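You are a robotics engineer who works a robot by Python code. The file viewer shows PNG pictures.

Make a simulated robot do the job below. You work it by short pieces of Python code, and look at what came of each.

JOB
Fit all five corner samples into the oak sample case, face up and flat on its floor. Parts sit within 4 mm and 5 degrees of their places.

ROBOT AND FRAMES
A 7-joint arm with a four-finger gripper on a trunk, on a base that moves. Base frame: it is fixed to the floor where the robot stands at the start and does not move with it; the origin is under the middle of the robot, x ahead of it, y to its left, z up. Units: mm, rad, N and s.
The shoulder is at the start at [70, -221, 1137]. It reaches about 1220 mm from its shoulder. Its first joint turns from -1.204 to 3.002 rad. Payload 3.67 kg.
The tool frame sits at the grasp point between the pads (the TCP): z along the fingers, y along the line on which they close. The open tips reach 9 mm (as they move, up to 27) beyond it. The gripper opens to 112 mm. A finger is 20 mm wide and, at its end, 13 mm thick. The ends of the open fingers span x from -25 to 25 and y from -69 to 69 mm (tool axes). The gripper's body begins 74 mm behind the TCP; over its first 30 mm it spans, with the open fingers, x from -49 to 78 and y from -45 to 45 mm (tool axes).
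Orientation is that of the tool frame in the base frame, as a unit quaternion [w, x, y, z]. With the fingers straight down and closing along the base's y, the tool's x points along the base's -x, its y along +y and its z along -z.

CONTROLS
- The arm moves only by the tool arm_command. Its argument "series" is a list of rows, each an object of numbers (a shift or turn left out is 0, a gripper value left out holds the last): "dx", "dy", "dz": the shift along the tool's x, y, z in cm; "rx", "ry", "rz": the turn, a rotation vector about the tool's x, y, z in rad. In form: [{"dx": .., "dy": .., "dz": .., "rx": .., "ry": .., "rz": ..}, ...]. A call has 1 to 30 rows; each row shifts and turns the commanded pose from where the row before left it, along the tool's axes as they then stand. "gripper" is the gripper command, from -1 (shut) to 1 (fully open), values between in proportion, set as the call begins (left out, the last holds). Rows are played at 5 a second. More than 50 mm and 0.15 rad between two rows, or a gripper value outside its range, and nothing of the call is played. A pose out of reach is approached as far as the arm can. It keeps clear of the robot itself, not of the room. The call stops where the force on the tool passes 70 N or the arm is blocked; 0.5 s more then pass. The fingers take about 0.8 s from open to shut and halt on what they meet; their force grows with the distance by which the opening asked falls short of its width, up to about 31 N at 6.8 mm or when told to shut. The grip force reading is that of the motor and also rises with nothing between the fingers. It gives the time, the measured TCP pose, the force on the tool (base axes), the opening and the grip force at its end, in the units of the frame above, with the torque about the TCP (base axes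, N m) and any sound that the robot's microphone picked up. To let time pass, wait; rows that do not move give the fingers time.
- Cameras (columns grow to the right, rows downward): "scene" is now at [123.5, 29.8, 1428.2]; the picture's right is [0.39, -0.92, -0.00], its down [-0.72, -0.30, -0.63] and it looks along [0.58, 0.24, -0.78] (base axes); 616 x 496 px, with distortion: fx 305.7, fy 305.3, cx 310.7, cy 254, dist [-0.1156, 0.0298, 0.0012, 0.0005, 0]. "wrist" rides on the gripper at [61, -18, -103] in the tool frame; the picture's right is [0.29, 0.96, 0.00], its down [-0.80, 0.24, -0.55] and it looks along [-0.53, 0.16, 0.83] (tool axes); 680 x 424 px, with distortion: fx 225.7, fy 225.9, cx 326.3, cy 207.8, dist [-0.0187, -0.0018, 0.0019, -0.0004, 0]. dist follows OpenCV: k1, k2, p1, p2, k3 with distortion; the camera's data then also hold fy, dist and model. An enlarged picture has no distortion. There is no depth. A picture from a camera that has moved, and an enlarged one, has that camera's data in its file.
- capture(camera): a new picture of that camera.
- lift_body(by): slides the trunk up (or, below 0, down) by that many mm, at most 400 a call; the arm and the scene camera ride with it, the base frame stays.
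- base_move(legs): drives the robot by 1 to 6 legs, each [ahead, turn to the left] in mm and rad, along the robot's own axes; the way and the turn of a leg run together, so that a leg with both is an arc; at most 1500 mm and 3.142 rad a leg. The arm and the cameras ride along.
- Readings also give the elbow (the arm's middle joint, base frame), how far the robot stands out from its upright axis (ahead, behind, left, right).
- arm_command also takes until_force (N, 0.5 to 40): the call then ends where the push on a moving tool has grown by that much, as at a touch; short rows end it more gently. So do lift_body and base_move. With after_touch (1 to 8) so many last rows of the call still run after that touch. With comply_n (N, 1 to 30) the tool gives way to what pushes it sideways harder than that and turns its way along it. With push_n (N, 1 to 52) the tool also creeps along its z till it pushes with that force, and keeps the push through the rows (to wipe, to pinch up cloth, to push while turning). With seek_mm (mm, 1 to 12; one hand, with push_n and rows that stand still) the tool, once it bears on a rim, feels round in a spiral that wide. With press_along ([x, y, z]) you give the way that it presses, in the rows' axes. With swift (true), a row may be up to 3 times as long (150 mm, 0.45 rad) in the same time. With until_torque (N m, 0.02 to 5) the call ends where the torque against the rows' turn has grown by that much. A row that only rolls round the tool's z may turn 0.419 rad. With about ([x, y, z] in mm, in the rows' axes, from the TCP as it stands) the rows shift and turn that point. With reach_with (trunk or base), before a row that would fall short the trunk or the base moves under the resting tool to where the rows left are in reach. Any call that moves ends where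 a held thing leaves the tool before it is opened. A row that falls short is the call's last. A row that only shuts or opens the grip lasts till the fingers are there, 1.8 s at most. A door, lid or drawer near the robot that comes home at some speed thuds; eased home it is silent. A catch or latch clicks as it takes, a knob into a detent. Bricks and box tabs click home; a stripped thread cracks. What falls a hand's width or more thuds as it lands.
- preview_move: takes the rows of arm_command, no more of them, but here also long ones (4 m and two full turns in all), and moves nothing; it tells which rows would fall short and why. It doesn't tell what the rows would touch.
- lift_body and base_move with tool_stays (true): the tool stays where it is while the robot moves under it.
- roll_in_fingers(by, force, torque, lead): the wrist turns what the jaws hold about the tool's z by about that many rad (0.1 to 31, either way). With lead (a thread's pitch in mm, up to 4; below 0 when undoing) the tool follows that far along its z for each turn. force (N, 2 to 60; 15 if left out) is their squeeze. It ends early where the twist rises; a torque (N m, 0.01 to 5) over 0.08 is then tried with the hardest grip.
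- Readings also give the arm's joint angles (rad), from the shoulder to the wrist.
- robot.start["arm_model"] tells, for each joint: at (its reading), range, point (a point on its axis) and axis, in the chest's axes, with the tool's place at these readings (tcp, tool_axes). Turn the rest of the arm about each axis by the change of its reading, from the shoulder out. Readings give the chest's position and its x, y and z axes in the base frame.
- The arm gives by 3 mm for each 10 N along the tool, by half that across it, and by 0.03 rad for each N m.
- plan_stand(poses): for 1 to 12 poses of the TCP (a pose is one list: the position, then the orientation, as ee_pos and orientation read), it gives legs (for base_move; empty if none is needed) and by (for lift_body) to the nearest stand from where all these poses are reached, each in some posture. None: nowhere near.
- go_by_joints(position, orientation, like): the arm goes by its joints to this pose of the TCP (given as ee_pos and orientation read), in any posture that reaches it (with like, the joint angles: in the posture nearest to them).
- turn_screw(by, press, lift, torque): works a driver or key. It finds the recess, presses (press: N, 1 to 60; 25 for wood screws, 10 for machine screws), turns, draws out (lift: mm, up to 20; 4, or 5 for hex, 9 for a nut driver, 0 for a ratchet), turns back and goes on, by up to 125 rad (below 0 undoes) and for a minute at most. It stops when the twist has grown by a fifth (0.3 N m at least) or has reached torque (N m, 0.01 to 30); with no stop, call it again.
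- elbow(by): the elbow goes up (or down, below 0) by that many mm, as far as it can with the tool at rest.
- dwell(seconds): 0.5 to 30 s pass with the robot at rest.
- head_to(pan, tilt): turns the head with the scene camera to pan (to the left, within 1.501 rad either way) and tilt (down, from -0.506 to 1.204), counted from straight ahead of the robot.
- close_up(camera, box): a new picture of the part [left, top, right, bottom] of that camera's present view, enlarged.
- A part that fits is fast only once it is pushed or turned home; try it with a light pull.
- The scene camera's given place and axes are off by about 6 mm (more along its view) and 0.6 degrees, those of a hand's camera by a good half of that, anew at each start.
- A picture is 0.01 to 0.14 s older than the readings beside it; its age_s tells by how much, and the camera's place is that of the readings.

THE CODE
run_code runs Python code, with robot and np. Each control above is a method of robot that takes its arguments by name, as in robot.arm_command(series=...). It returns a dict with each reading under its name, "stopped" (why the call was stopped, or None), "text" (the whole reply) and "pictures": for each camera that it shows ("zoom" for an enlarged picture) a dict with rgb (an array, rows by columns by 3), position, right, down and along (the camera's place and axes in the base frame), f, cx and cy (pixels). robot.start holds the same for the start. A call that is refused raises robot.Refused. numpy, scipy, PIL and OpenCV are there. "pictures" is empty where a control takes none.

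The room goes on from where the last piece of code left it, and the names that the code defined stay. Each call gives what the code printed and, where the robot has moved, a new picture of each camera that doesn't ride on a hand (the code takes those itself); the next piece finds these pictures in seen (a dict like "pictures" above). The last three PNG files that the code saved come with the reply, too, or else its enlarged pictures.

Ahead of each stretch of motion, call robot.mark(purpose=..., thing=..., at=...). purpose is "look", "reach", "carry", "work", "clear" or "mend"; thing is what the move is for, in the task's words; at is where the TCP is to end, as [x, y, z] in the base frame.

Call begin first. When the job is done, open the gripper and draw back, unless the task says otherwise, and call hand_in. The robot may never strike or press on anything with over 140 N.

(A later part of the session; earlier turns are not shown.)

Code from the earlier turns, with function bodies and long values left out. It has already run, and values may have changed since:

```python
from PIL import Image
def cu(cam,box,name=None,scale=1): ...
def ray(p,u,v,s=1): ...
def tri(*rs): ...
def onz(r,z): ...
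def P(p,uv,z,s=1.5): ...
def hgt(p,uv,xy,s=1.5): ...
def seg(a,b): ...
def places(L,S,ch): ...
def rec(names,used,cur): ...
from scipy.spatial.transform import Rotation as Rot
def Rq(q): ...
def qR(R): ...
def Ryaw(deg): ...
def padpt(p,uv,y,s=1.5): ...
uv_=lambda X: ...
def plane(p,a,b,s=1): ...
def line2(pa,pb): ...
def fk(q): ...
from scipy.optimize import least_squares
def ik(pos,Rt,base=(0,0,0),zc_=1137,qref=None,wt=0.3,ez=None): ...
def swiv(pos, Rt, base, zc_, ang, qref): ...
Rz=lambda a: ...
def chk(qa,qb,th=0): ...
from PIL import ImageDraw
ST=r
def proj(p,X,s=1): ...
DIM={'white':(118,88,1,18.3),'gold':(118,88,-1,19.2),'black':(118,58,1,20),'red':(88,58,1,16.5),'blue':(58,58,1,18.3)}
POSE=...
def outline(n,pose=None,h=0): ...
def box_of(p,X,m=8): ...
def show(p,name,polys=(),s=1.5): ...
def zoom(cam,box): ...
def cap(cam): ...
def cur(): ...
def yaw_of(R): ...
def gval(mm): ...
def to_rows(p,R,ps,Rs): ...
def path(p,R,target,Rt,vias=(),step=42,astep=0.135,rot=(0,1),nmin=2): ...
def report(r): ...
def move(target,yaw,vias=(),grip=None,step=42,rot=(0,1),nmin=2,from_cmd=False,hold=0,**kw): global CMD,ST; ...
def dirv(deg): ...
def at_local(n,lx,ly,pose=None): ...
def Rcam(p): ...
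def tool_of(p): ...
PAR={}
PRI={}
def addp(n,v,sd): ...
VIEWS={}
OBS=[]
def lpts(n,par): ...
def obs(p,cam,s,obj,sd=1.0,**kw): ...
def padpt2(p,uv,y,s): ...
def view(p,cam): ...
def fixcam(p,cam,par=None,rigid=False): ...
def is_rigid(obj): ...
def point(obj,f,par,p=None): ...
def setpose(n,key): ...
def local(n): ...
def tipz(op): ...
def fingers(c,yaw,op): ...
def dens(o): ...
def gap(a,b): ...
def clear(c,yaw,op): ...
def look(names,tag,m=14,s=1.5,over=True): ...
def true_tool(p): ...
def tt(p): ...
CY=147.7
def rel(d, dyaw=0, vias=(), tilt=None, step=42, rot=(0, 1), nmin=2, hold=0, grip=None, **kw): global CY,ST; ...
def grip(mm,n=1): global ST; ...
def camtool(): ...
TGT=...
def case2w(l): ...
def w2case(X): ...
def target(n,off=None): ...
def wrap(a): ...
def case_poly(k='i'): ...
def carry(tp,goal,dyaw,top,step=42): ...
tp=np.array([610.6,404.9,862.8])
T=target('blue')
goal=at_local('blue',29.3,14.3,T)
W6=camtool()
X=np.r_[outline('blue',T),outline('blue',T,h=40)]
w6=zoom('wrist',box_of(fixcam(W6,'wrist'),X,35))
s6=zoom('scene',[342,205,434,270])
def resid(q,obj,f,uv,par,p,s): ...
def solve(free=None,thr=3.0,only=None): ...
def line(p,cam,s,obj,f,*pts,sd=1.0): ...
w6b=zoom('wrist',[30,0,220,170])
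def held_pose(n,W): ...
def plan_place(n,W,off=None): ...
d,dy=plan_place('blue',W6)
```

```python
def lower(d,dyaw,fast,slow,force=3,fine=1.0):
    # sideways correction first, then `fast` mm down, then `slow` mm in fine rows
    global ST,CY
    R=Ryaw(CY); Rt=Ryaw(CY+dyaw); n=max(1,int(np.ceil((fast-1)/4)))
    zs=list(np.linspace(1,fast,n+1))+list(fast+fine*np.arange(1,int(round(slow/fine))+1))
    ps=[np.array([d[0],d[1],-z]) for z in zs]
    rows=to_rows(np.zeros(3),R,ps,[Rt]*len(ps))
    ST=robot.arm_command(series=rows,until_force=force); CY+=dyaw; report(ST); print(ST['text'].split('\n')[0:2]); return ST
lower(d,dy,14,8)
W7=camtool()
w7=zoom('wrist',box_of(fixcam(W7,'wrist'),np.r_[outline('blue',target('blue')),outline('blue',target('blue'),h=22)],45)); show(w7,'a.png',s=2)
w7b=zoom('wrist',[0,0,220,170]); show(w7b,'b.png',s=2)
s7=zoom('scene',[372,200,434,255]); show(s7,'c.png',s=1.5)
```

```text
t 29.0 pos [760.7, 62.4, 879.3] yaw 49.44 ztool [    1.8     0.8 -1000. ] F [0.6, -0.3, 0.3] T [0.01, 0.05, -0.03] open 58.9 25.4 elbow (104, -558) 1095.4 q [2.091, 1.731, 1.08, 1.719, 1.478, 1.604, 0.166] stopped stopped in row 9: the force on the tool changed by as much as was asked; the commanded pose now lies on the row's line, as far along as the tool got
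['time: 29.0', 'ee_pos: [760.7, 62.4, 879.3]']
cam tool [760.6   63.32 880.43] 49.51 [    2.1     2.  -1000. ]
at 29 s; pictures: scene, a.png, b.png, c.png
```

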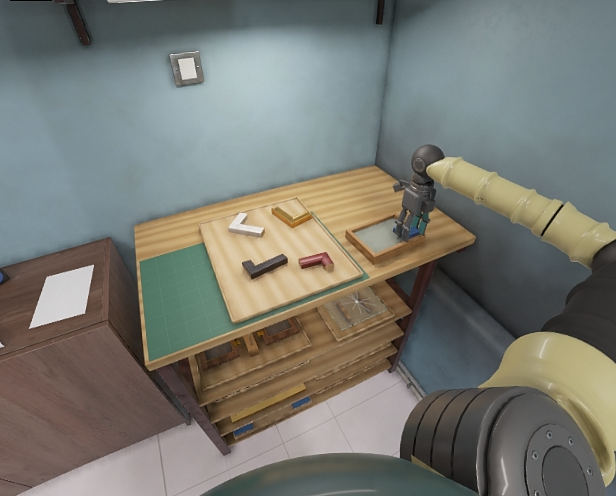

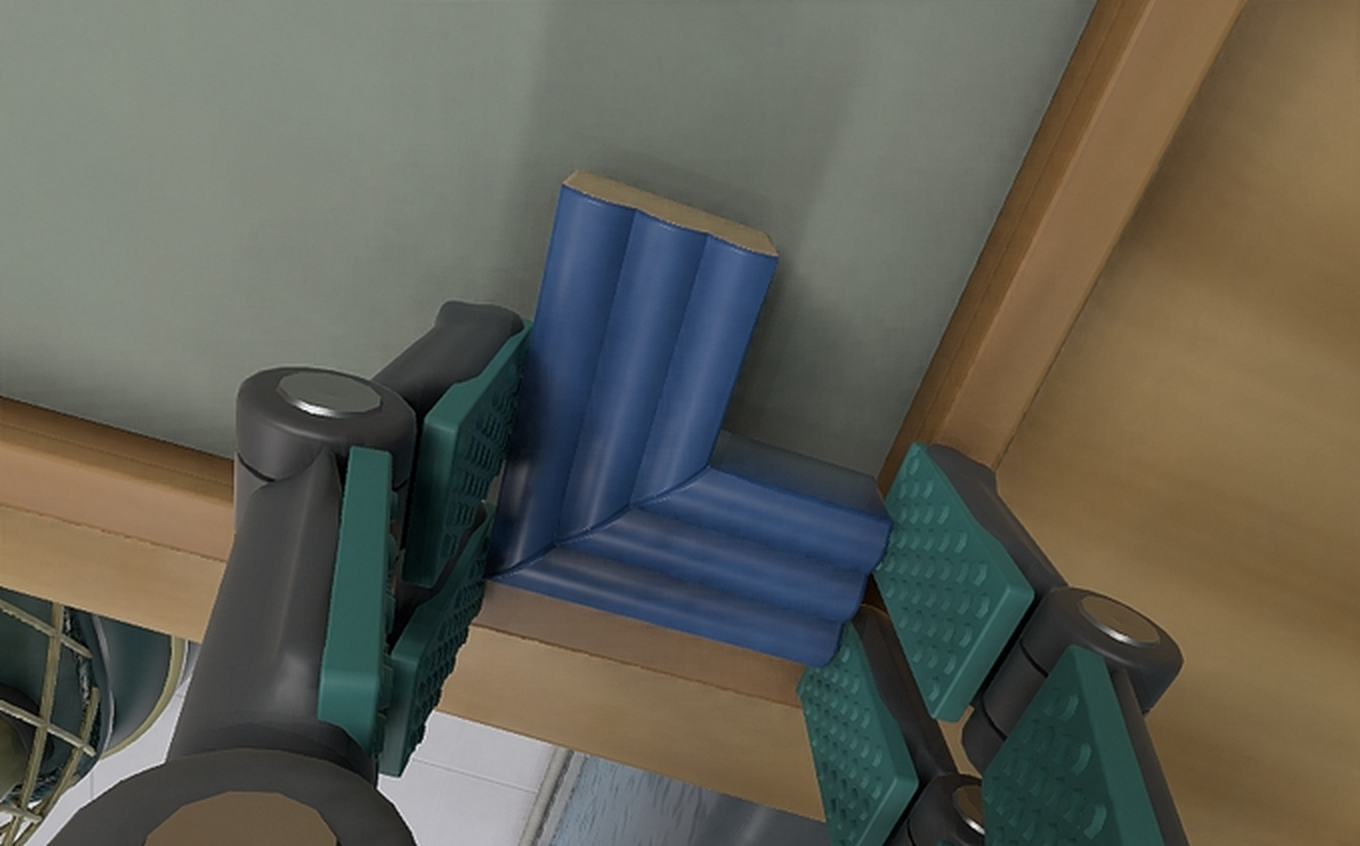

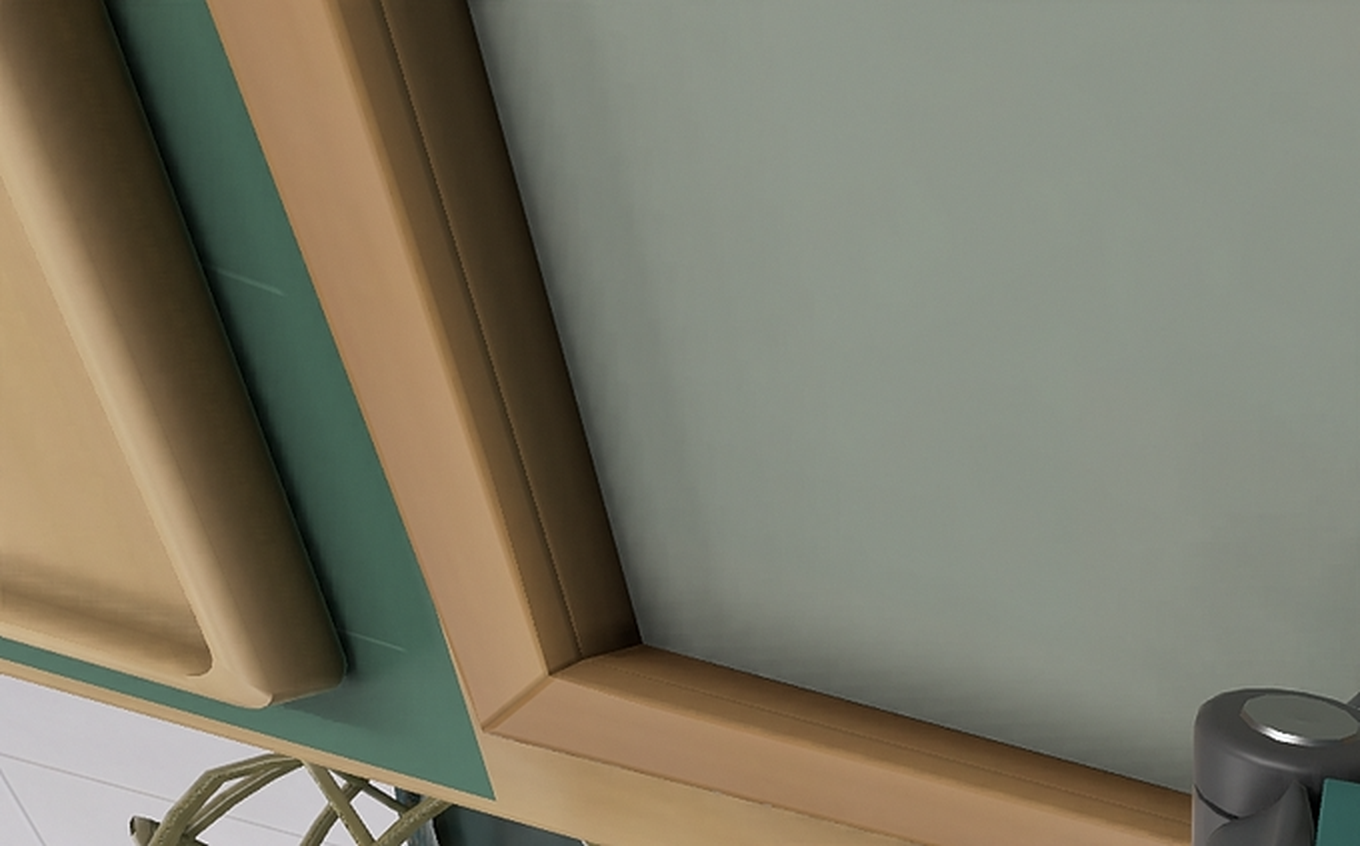

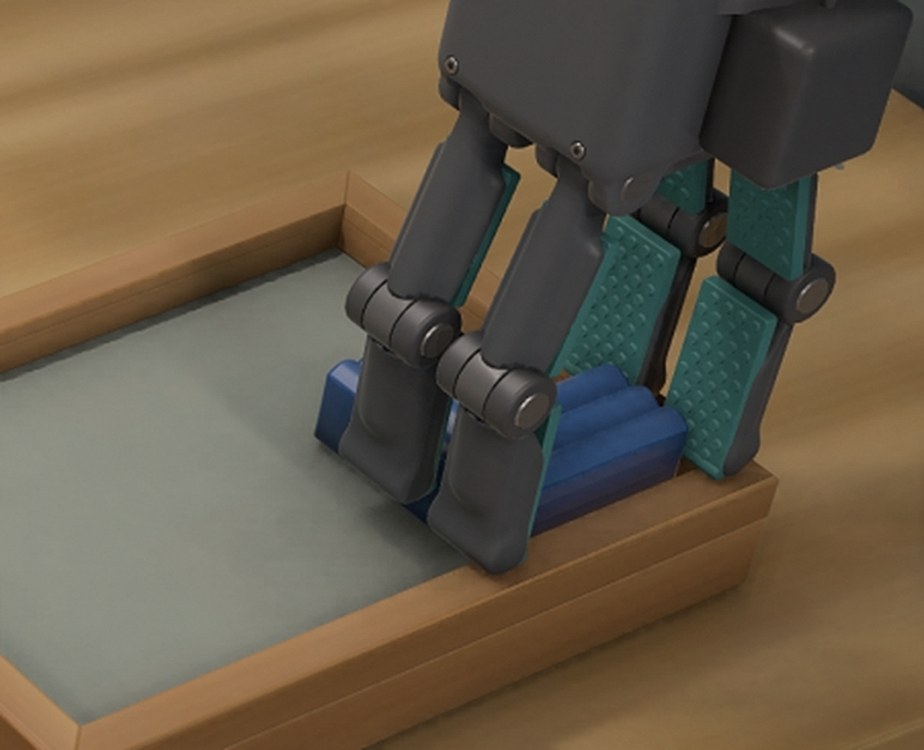

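```python
obs(w7,'wrist',2,'blueH',1.2,_0t=(485,578),_1t=(826,668),_2t=(892,521),_3t=(708,466),_4t=(778,256),_5t=(562,184),_5b=(577,169),_4b=(766,233),_2b=(874,476))
line(w7,'wrist',2,'case','1f_2f',(1042,0),(877,479)); line(w7,'wrist',2,'case','1o_2o',(1247,0),(995,473),sd=1.5)
line(w7,'wrist',2,'case','0f_1f',(0,397),(232,459)); line(w7,'wrist',2,'case','0o_1o',(0,506),(225,561),(476,626),(795,706),sd=1.5)
obs(w7b,'wrist',2,'case',1.2,_0f=(642,643),_0i=(553,673),_0o=(481,730))
line(w7b,'wrist',2,'case','0f_3f',(468,0)); line(w7b,'wrist',2,'case','0f_1f',(1192,795)); line(w7b,'wrist',2,'case','0o_3o',(206,0),sd=1.5)
OBS[:]=[o for o in OBS if not (o[3]=='blueH' and o[4]=='3b') and not(o[3]=='tip111.7' and o[4]=='0Rb')]
addp('tip58.9',[25],3)
obs(w7,'wrist',2,'tip58.9',2,_0Rt=(916,444),_3Rt=(797,688),_0Lt=(532,324))
solve(only=['wrist','wc','blueH','case','cdim','tip58.9'])
d,dy=plan_place('blue',W7)
```

```text
rms 1.88
  off scene black0 0t [200. 531.] [-4.62  3.73]
  off scene red0 3b [543. 450.] [ 4.72 -0.43]
  off scene red0 3t [538. 390.] [ 3.44 -2.91]
  off wrist case 1f_2f [1047.    0.] [-8.08  0.  ]
  off wrist case 1f_2f [1042.    0.] [-52.74   0.  ]
wrist [ 0.14  1.68 -0.58 -0.11 -0.05 -0.43] +- [0.17 0.29 0.56 0.07 0.06 0.06]
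wc [28.55 29.99] +- [0.07 0.03]
case [743.37 135.94 839.15 -40.71] +- [0.34 0.39 0.61 0.08]
cdim [184.3  124.64  12.02  13.38  18.1 ] +- [0.35 0.29 0.11 0.18 0.29]
blueH [-14.38  29.17 -36.3  -89.85   0.11   0.19] +- [0.3  0.17 0.53 0.14 0.36 0.33]
tip58.9 [25.22] +- [0.83]
true tool [759.92  63.39 880.42] 49.5 [    1.4     1.7 -1000. ]
outline now (case frame)
 [[ 30.74  89.27  89.09  59.1   58.91  30.36]
 [-58.6  -58.22 -29.67 -29.87   0.12  -0.07]
 [  4.95   4.75   4.87   4.97   5.1    5.19]] 
 target
 [[ 31.22  89.76  89.76  59.78  59.78  31.22]
 [-60.28 -60.28 -31.72 -31.72  -1.74  -1.74]
 [  0.     0.     0.     0.     0.     0.  ]]
need d [-0.78 -1.79 -4.97] in case axes [ 0.58 -1.86 -4.97] dyaw -0.37 tilt [-0.01 -0.31 57.3 ]
at 29 s; pictures: none, as the robot has not moved
```

```python
from scipy.ndimage import map_coordinates, gaussian_filter
def snap(p,cam,obj,f,t0=0.05,t1=0.95,n=8,rng=6,sd=0.8,add=True,minc=5,dbg=None,tol=1.0):
    # read an edge of the model in an (undistorted) enlargement; returns offsets in px
    q=fixcam(p,cam,rigid=is_rigid(obj)); a,b=f.split('_'); A=point(obj,a,PAR,p); B=point(obj,b,PAR,p)
    img=gaussian_filter(p['rgb'].astype(float),(0.8,0.8,0)); H,W=img.shape[:2]; out=[]
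    for t in np.linspace(t0,t1,n):
        X=A+(B-A)*t; uv=proj(q,np.array([X,X+(B-A)*1e-3])); c=uv[0]; d=uv[1]-uv[0]; d/=np.linalg.norm(d); nn=np.array([-d[1],d[0]])
        if not(rng+3<c[0]<W-rng-3 and rng+3<c[1]<H-rng-3): continue
        k=np.arange(-rng,rng+.01,.25); pts=c+k[:,None,None]*nn+np.arange(-4,5)[None,:,None]*d
        v=np.stack([map_coordinates(img[...,ch],[pts[...,1],pts[...,0]],order=1,mode='nearest').mean(1) for ch in range(3)],1)
        g=np.linalg.norm(v[4:]-v[:-4],axis=1); i=g.argmax()
        if g[i]<minc or i in(0,len(g)-1): continue
        out.append((t,k[i+2],c+k[i+2]*nn))
    if len(out)>=3:
        T_=np.array([o[0] for o in out]);K=np.array([o[1] for o in out]); best=None
        for i in range(len(out)):
            for j in range(i+1,len(out)):
                e=np.abs(K-(K[i]+(K[j]-K[i])*(T_-T_[i])/(T_[j]-T_[i]))); sc=np.minimum(e,tol).sum()
                if best is None or sc<best[0]: best=(sc,e<tol)
        out=[o for o,k in zip(out,best[1]) if k]
    print(obj,f,[round(float(o[1]),1) for o in out])
    if add and len(out)>=2:
        T_=np.array([o[0] for o in out]); U=np.array([o[2] for o in out]); m=U.mean(0); d=np.linalg.svd(U-m)[2][0]
        line(p,cam,1,obj,f,*[m+d*((u-m)@d) for u in (U[0],U[-1])],sd=sd/1.5)
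    if dbg is not None: dbg+= [o[2] for o in out]
    return out
def showpts(p,name,pts,polys=(),s=2):
    show(p,name,polys,s); im=Image.open(name); d=ImageDraw.Draw(im)
    for u in pts: u=(np.array(u)+.5)*s-.5; d.ellipse([u[0]-2,u[1]-2,u[0]+2,u[1]+2],outline='red')
    im.save(name)
OBS[:]=[o for o in OBS if not (o[3]=='case' and o[4]=='1f_2f')]
dbg=[]
snap(w6,'wrist','case','1f_2f',.27,.8,n=12); snap(w7,'wrist','case','1f_2f',.27,.8,n=12,dbg=dbg)
obs(s7,'scene',1.5,'case',1.3,_1o=(779,480),_2o=(349,171),_2i=(345,204),_2f=(339,249),_0i=(79,726))
solve(only=['wrist','wc','blueH','case','cdim','tip58.9'])
d,dy=plan_place('blue',W7)
showpts(w7,'a.png',dbg)
c,Rw=held_pose('blue',W7); tp,tR=true_tool(W7)
hp=lambda h:np.c_[lpts('blue',PAR),np.full(6,h)]@Rw.T+c
tips=[np.array([[x0,sy*29.6,25.2],[x1,sy*29.6,25.2],[x1,sy*31.3,-18.3],[x0,sy*31.3,-18.3]])@tR.T+tp for sy in(1,-1) for x0,x1 in((5.3,24.6),(-5.3,-24.6))]
show(fixcam(s7,'scene'),'b.png',[(hp(0),'lime'),(hp(18.3),'yellow'),(case_poly(),'red')]+[(t,'white') for t in tips],2)
```

```text
case 1f_2f [-2.5, -2.8, -2.8, -2.8, -2.8, -2.8, -2.8, -2.8, -2.8, -2.8, -3.0]
case 1f_2f [-1.5, -1.5, -1.5, -1.5, -1.5, -1.5, -1.5, -1.8, -1.8, -1.8, -1.8, -1.8]
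rms 0.82
  off scene black0 0t [200. 531.] [-4.66  3.74]
  off scene red0 3b [543. 450.] [ 4.72 -0.42]
  off wrist case 1f_2f [434.9  212.39] [-2.45  0.  ]
  off wrist case 1f_2f [518.09  14.97] [-2.61  0.  ]
wrist [ 0.15  1.7  -0.61 -0.1  -0.05 -0.43] +- [0.17 0.29 0.56 0.07 0.06 0.06]
wc [28.55 29.99] +- [0.07 0.03]
case [743.31 135.99 839.15 -40.72] +- [0.34 0.39 0.61 0.08]
cdim [184.24 124.6   12.05  13.38  18.1 ] +- [0.34 0.28 0.11 0.17 0.28]
blueH [-14.35  29.18 -36.28 -89.85   0.12   0.19] +- [0.3  0.17 0.53 0.14 0.36 0.33]
tip58.9 [25.24] +- [0.83]
true tool [760.    63.37 880.51] 49.49 [    1.5     1.8 -1000. ]
outline now (case frame)
 [[ 30.89  89.43  89.25  59.27  59.08  30.53]
 [-58.54 -58.17 -29.62 -29.81   0.18  -0.  ]
 [  5.05   4.85   4.98   5.08   5.21   5.31]] 
 target
 [[ 31.22  89.76  89.76  59.78  59.78  31.22]
 [-60.28 -60.28 -31.72 -31.72  -1.74  -1.74]
 [  0.     0.     0.     0.     0.     0.  ]]
need d [-0.93 -1.73 -5.08] in case axes [ 0.42 -1.92 -5.08] dyaw -0.36 tilt [-0.02 -0.32 57.3 ]
at 29 s; pictures: a.png, b.png
```

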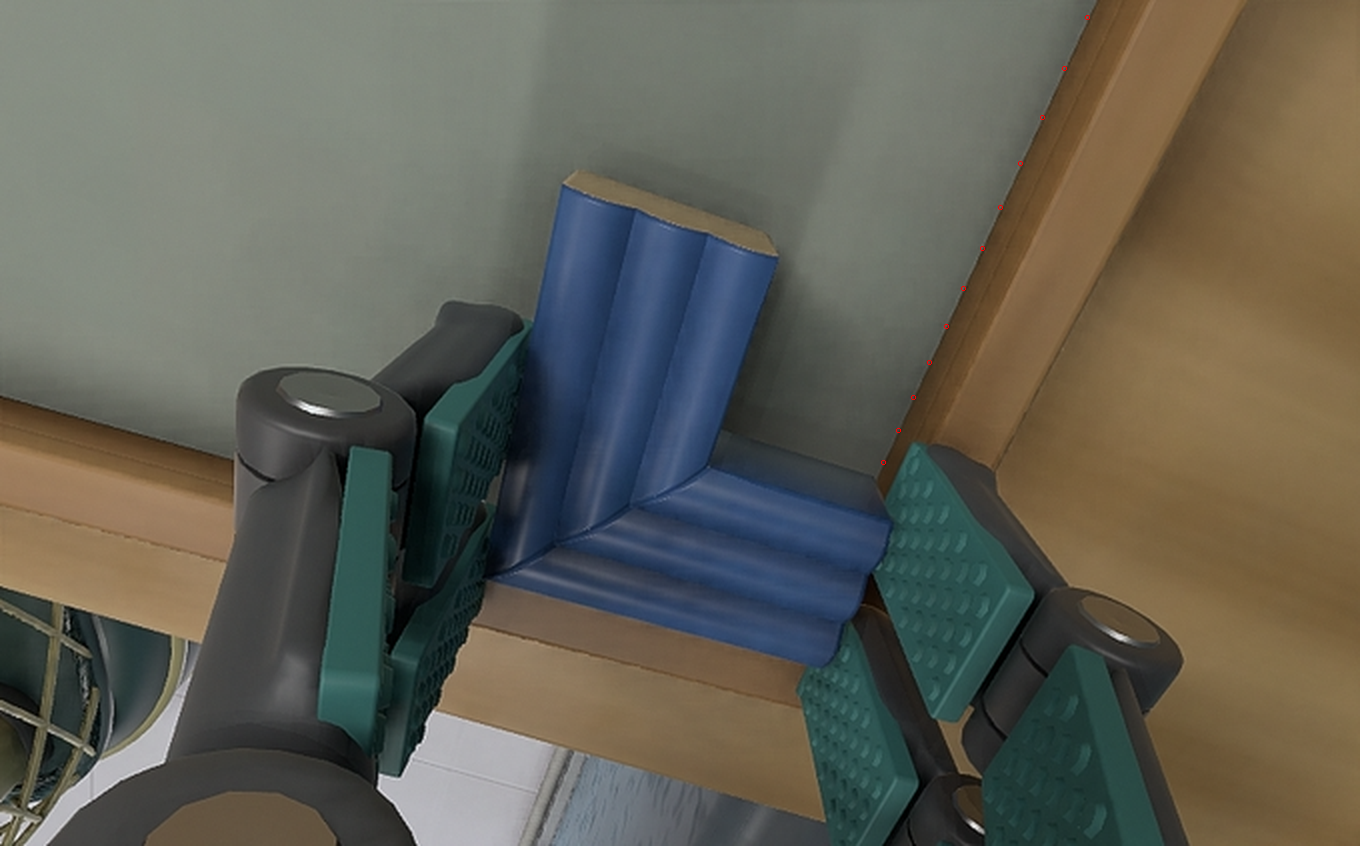

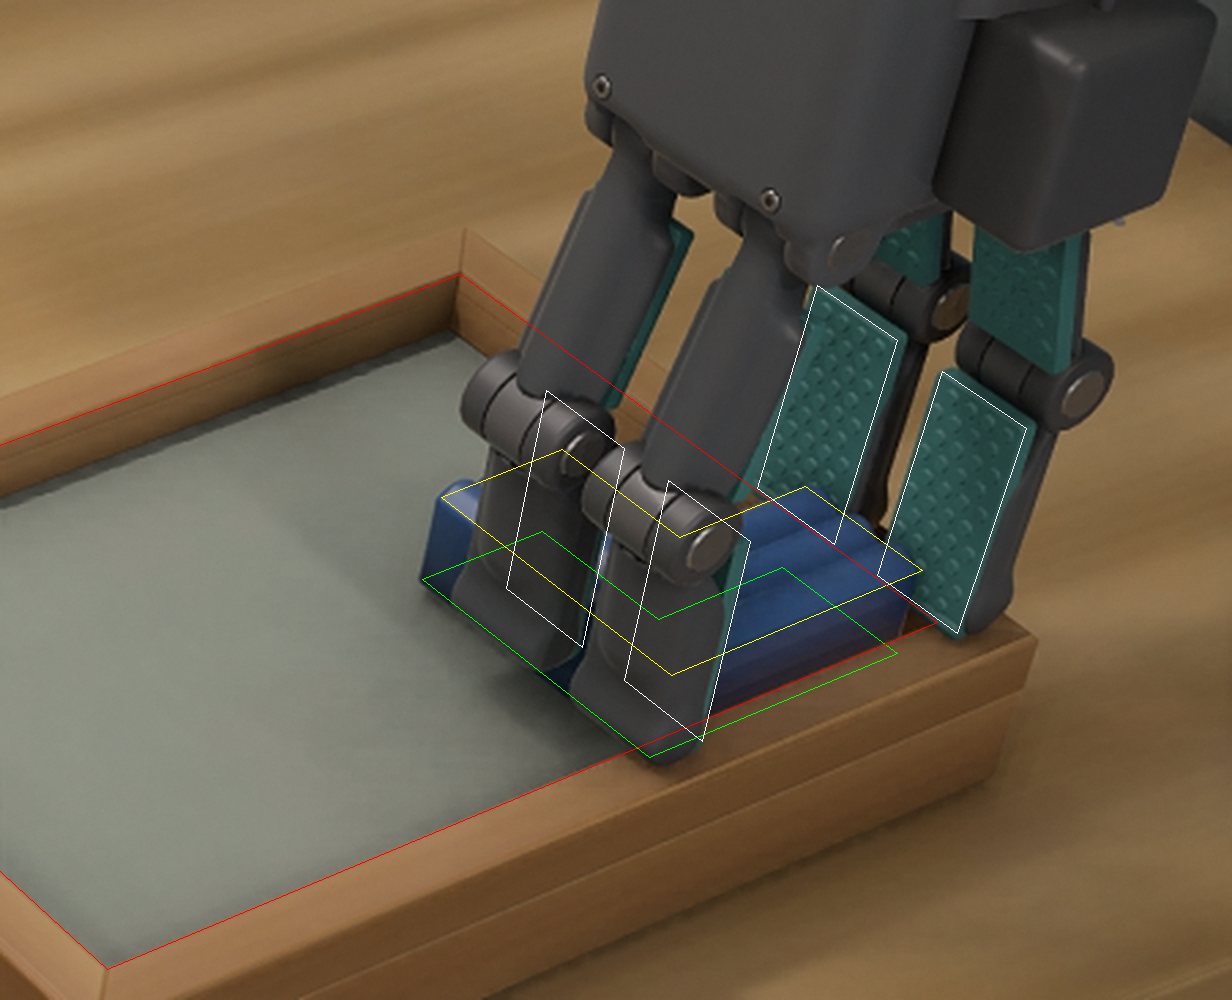

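```python
def snap_case(tag,W,rng=8):
    dbg=[]
rel([d[0],d[1],-1.0],dy,nmin=2)
W8=camtool()
w8=zoom('wrist',box_of(fixcam(W8,'wrist'),np.r_[outline('blue',target('blue')),outline('blue',target('blue'),h=22)],45)); w8b=zoom('wrist',[0,0,220,170])
dbg=[]
snap(w8,'wrist','case','1f_2f',.27,.8,n=12,rng=10,dbg=dbg); snap(w8,'wrist','case','0f_1f',.2,.45,n=8,rng=10,dbg=dbg)
snap(w8b,'wrist','case','0f_1f',.03,.45,n=8,rng=8); snap(w8b,'wrist','case','0f_3f',.03,.7,n=8,rng=8)
solve(free=[view(W8,'wrist')]); d,dy=plan_place('blue',W8); showpts(w8,'a.png',dbg)
```

```text
2 rows; d [-0.9 -1.7 -1. ] -0.36
t 29.7 pos [758.1, 61.5, 879.5] yaw 49.03 ztool [    1.8     0.8 -1000. ] F [1.0, 0.0, 2.1] T [0.01, 0.03, 0.04] open 58.9 25.6 elbow (101, -558) 1098.6 q [2.091, 1.733, 1.08, 1.723, 1.477, 1.606, 0.176] stopped None
cam tool [757.37  62.34 879.44] 48.99 [    2.2     1.7 -1000. ]
case 1f_2f [-4.8, -4.8, -4.8, -5.0, -5.0, -5.0, -5.2, -5.2, -5.5, -5.5]
case 0f_1f [0.5, 0.5, 0.5, 0.5, 0.8]
case 0f_1f [0.5, 0.5, 0.8, 0.8, 0.8, 0.8, 0.8]
case 0f_3f [-0.5, -0.5, -0.5, -0.5, -0.8, -0.8]
rms 0.3
true tool [758.59  62.14 880.47] 48.97 [    2.8     1.7 -1000. ]
outline now (case frame)
 [[ 30.53  89.07  89.15  59.17  59.25  30.7 ]
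 [-60.09 -60.25 -31.7  -31.62  -1.63  -1.55]
 [  4.97   4.84   4.99   5.05   5.21   5.28]] 
 target
 [[ 31.22  89.76  89.76  59.78  59.78  31.22]
 [-60.28 -60.28 -31.72 -31.72  -1.74  -1.74]
 [  0.     0.     0.     0.     0.     0.  ]]
need d [ 0.43 -0.5  -5.06] in case axes [ 0.65 -0.1  -5.06] dyaw 0.16 tilt [-0.1  -0.31 57.3 ]
at 30 s; pictures: scene, a.png
```

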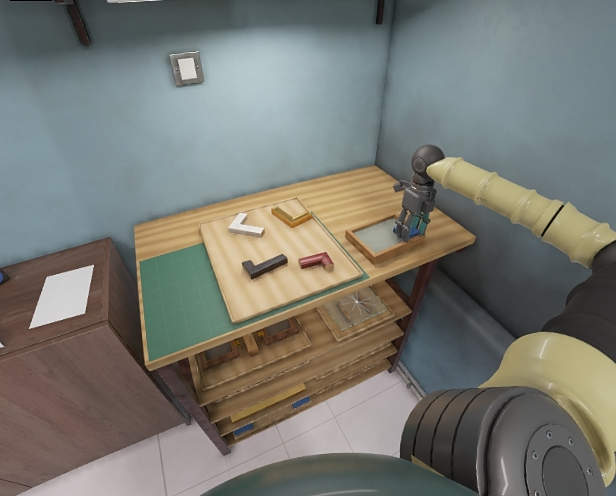

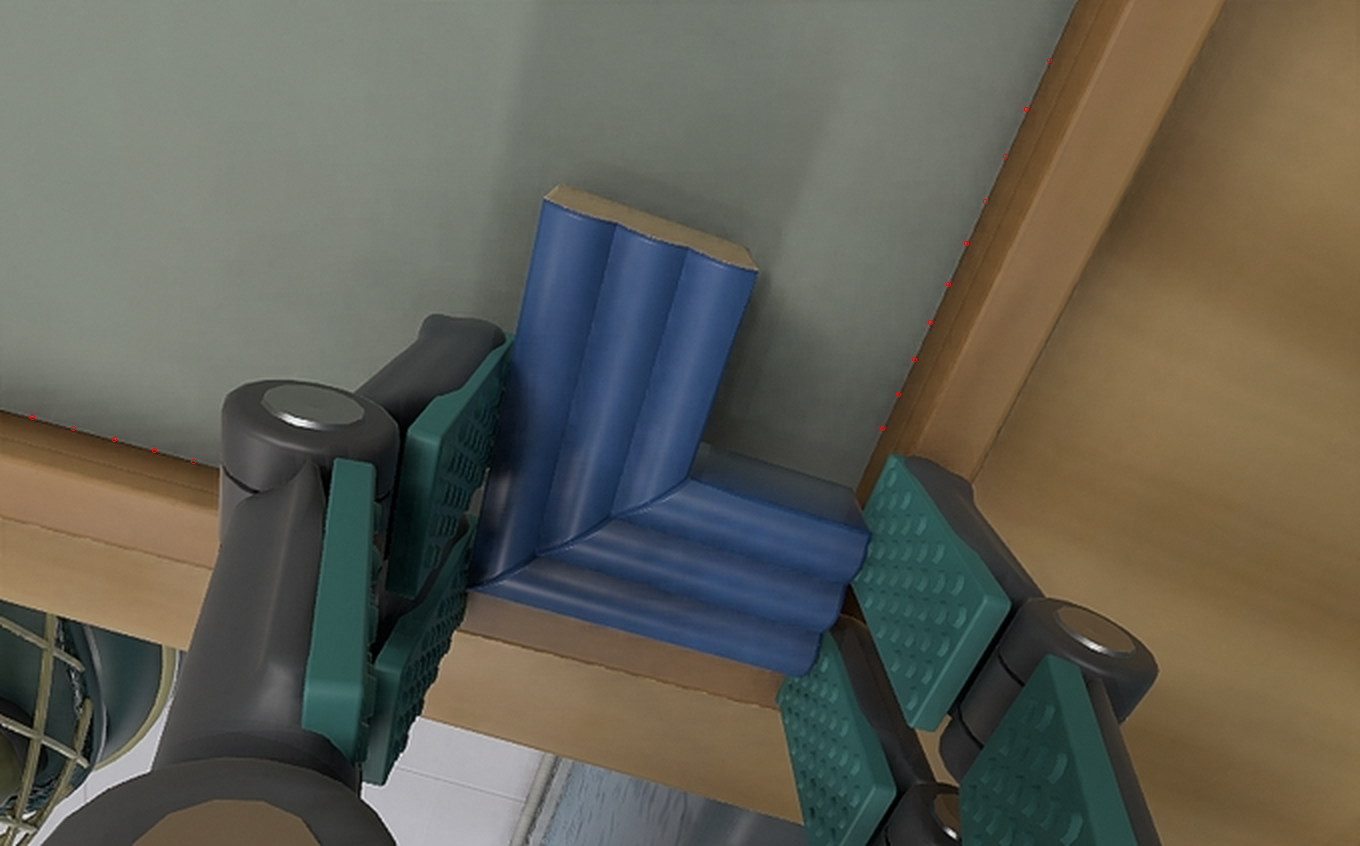

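```python
robot.mark(purpose='clear',thing='blue corner sample',at=[758.6,62.1,930])
grip(70,1)
W9=camtool()
w9=zoom('wrist',box_of(fixcam(W9,'wrist'),np.r_[outline('blue',target('blue')),outline('blue',target('blue'),h=22)],45)); w9b=zoom('wrist',[0,0,220,170])
dbg=[]
def snap_case_b(w_,wb):
    snap(w_,'wrist','case','1f_2f',.27,.8,n=12,rng=10,dbg=dbg); snap(w_,'wrist','case','0f_1f',.2,.42,n=8,rng=10,dbg=dbg)
    snap(wb,'wrist','case','0f_1f',.03,.42,n=8,rng=8); snap(wb,'wrist','case','0f_3f',.03,.7,n=8,rng=8)
snap_case_b(w9,w9b); solve(free=[view(W9,'wrist')]); tt(W9)
showpts(fixcam(w9,'wrist'),'a.png',dbg,[(outline('blue',target('blue'),18.2),'lime')]); show(w9,'b.png',s=2)
```

```text
t 31.1 pos [759.2, 58.8, 877.9] yaw 49.03 ztool [    1.8     0.8 -1000. ] F [-0.6, 0.0, -0.3] T [0.01, -0.01, 0.0] open 70.0 0.0 elbow (102, -556) 1092.4 q [2.091, 1.738, 1.082, 1.726, 1.475, 1.607, 0.175] stopped None
mean force [0.23, -0.01, 0.42]
cam tool [757.57  60.43 878.65] 49.01 [   -0.      0.8 -1000. ]
case 1f_2f [-4.2, -4.5, -4.5, -4.5, -4.5, -4.8, -4.8, -5.0, -5.0, -5.2, -5.2]
case 0f_1f [2.0, 2.0, 2.0, 2.0]
case 0f_1f [2.5, 2.2, 2.2, 2.2, 2.2, 2.2]
case 0f_3f [-2.5, -2.5, -2.8, -3.0, -3.0, -3.2]
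rms 0.25
true tool [758.99  60.38 879.23] 48.99 [    1.      0.8 -1000. ]
at 31 s; pictures: scene, a.png, b.png
```

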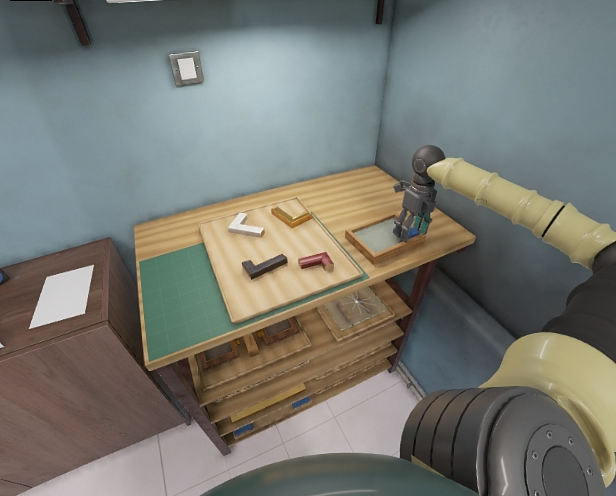

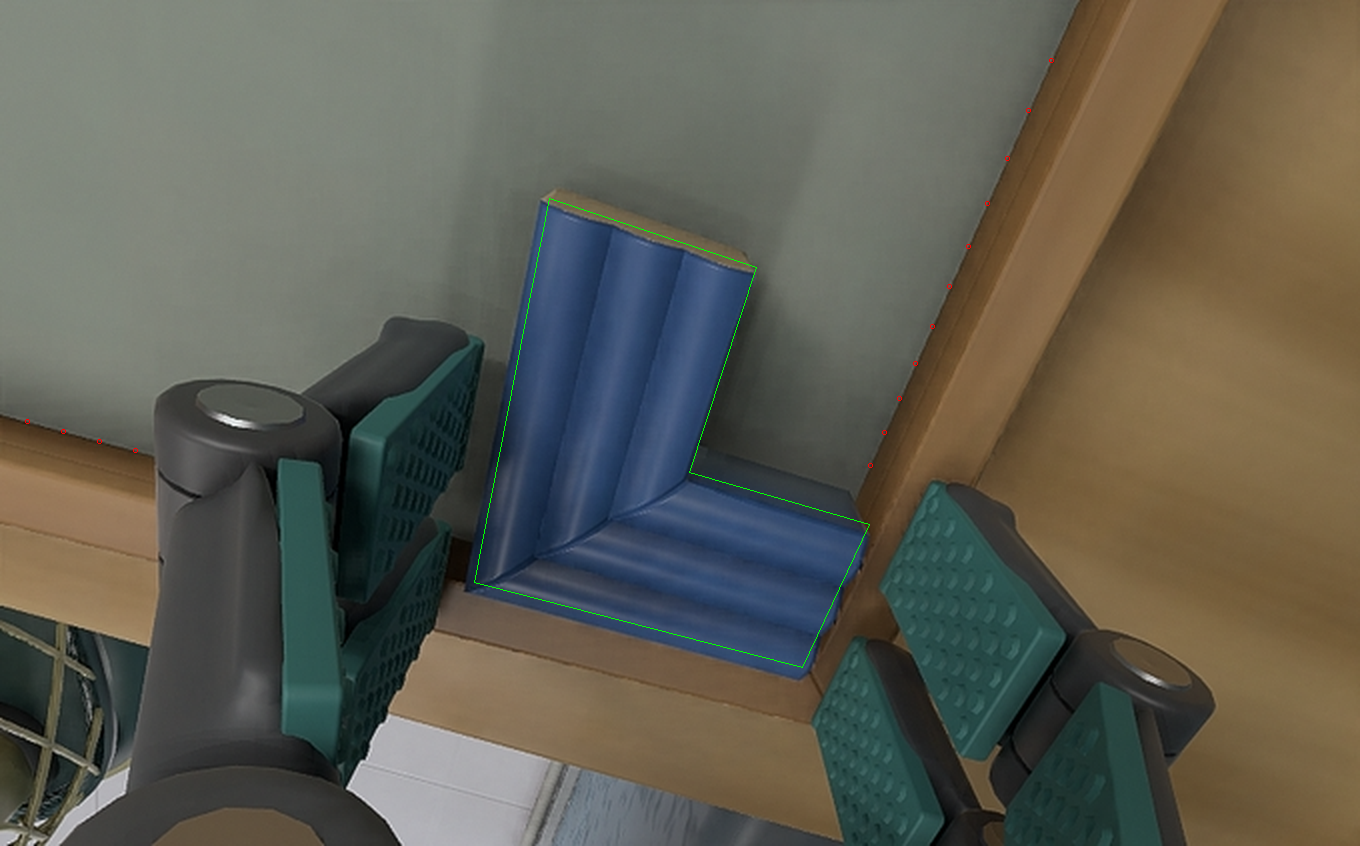

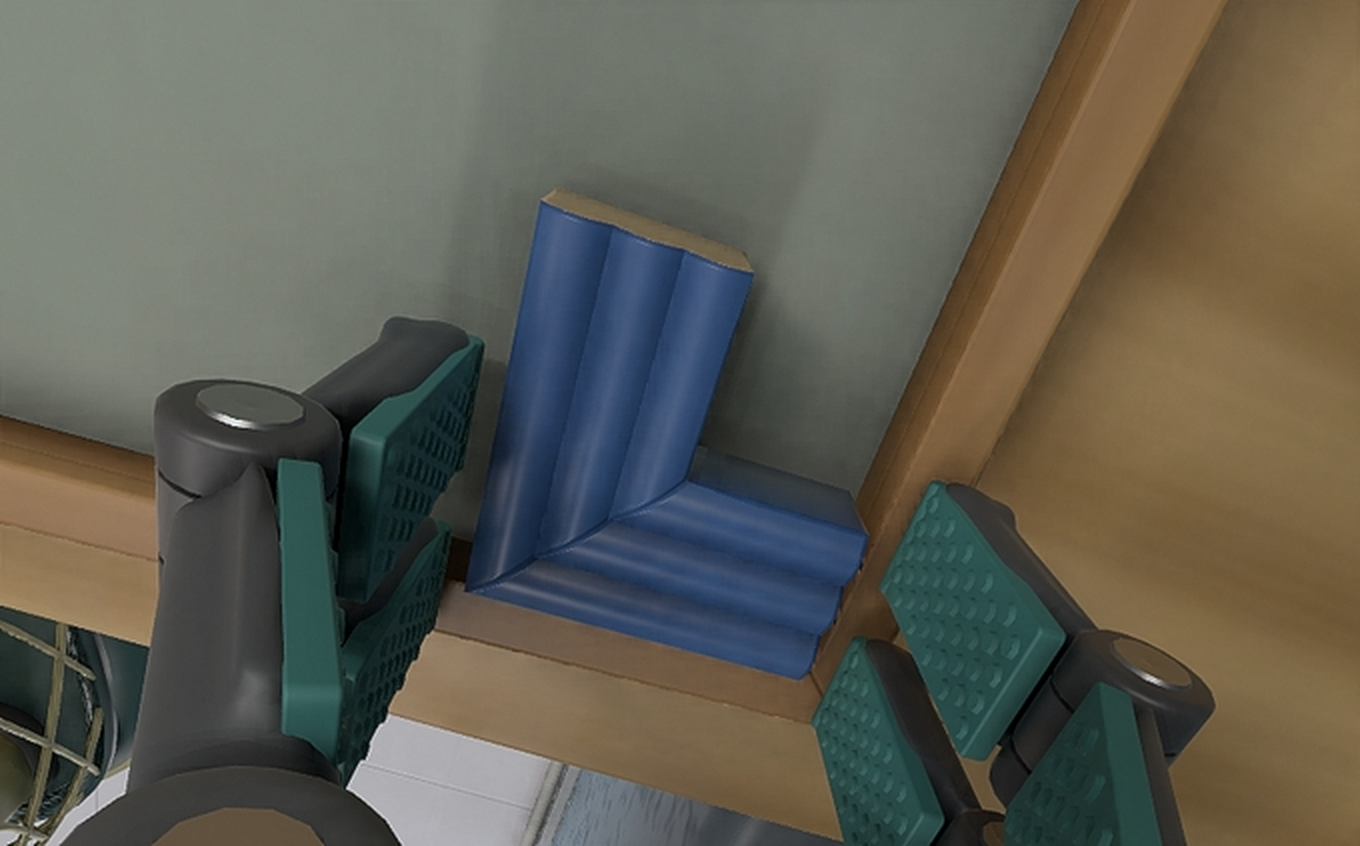

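```python
def fitfree(n,obslist,init):
    def f(x):
        X0=Rot.from_euler('ZXY',x[3:],degrees=True); out=[]
        for p,cam,s,pts in obslist:
            q=fixcam(p,cam)
            for k,uv in pts.items():
                i=int(k[0]); l=np.r_[lpts(n,PAR)[i],0 if k[1]=='b' else PAR['h_'+n][int(i in(2,3,4))]]
                out.append(proj(q,X0.apply(l)+x[:3],s)[0]-uv)
        return np.concatenate(out)
    s=least_squares(f,list(init)+[0,0]); print('rms',np.sqrt((s.fun**2).mean()).round(2),'case frame',w2case(s.x[:3]),'ang',s.x[3]-PAR['case'][3],s.x[4:],'+-',1.2*np.sqrt(np.diag(np.linalg.inv(s.jac.T@s.jac))))
    return s.x
b9={'0t':(465,591),'1t':(805,680),'2t':(867,534),'3t':(688,480),'4t':(754,273),'5t':(541,201),'5b':(556,188),'4b':(744,251),'2b':(850,490)}
fitfree('blue',[(w9,'wrist',2,b9)],target('blue'))
b8={'0t':(467,589),'1t':(806,678),'2t':(869,533),'3t':(689,477),'4t':(758,269),'5t':(543,199),'5b':(558,184),'4b':(748,247),'2b':(852,489)}
fitfree('blue',[(w8,'wrist',2,b8)],target('blue'))
s9=zoom('scene',[372,200,434,255]); show(s9,'a.png',s=2); show(s7,'b.png',s=2)
```

```text
rms 1.27 case frame [ 30.57 -60.32   3.68] ang -0.04372253183400687 [0.21 0.14] +- [0.1  0.15 0.35 0.12 0.34 0.33]
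rms 1.38 case frame [ 30.73 -60.06   4.97] ang -0.0675320040813503 [ 0.27 -0.37] +- [0.1  0.16 0.35 0.12 0.34 0.33]
at 31 s; pictures: a.png, b.png
```

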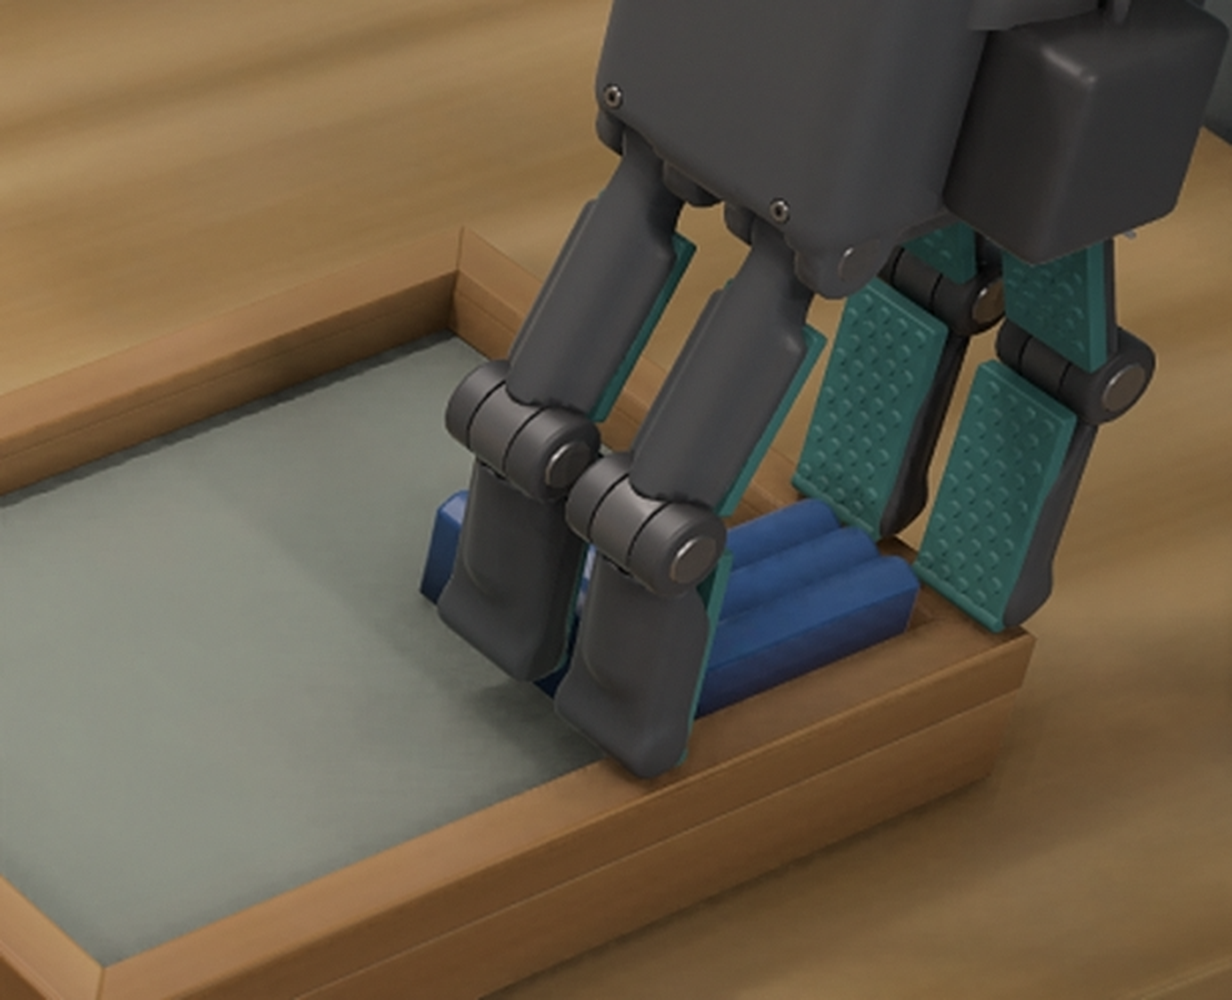

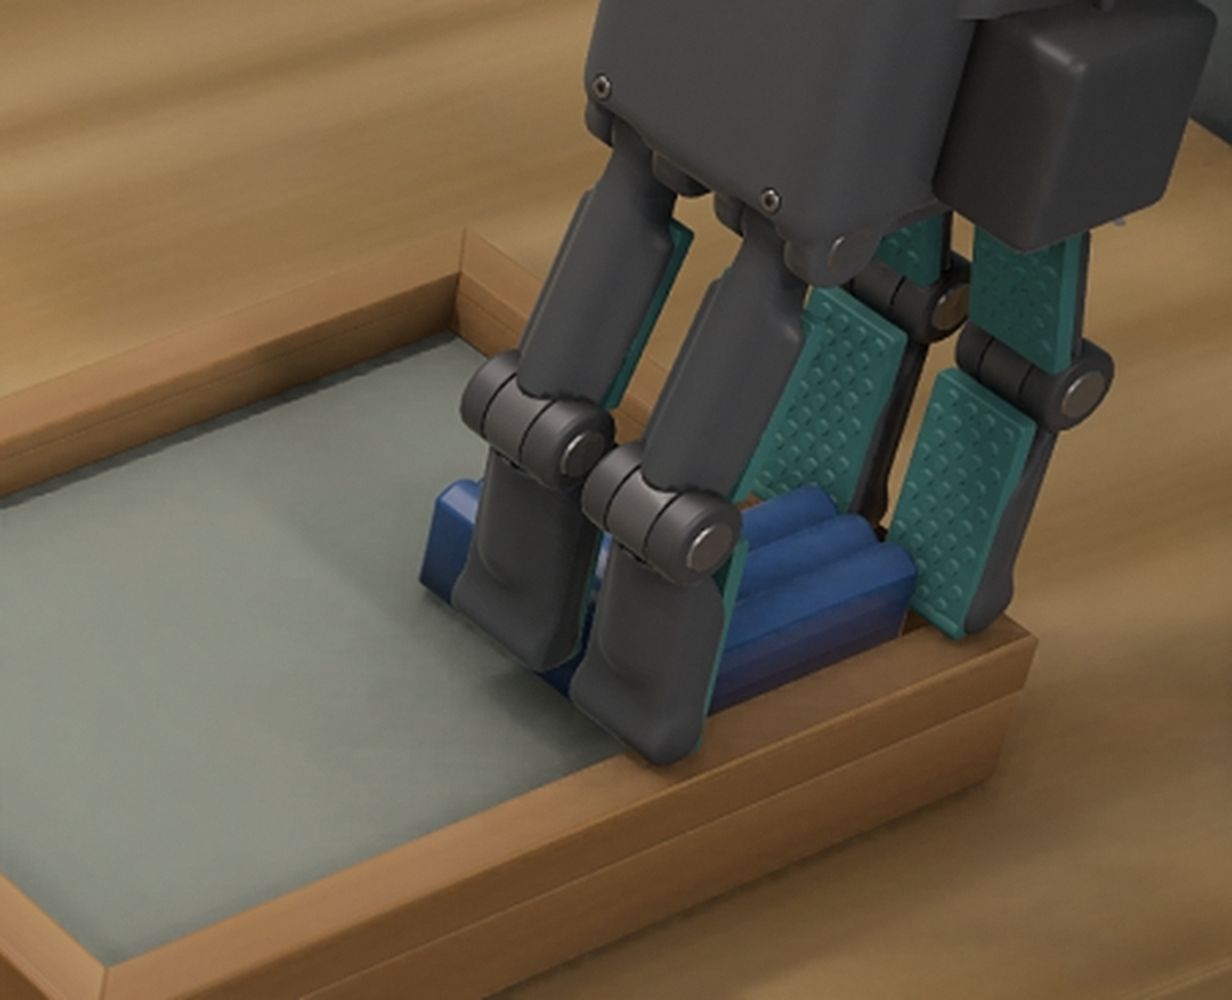

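```python
a=zoom('wrist',[45,95,145,165]); show(a,'a.png',s=2)
b=zoom('wrist',[345,120,425,200]); show(b,'b.png',s=2)
c=zoom('scene',[342,212,402,262]); show(c,'c.png',s=2)
```

```text
at 31 s; pictures: a.png, b.png, c.png
```

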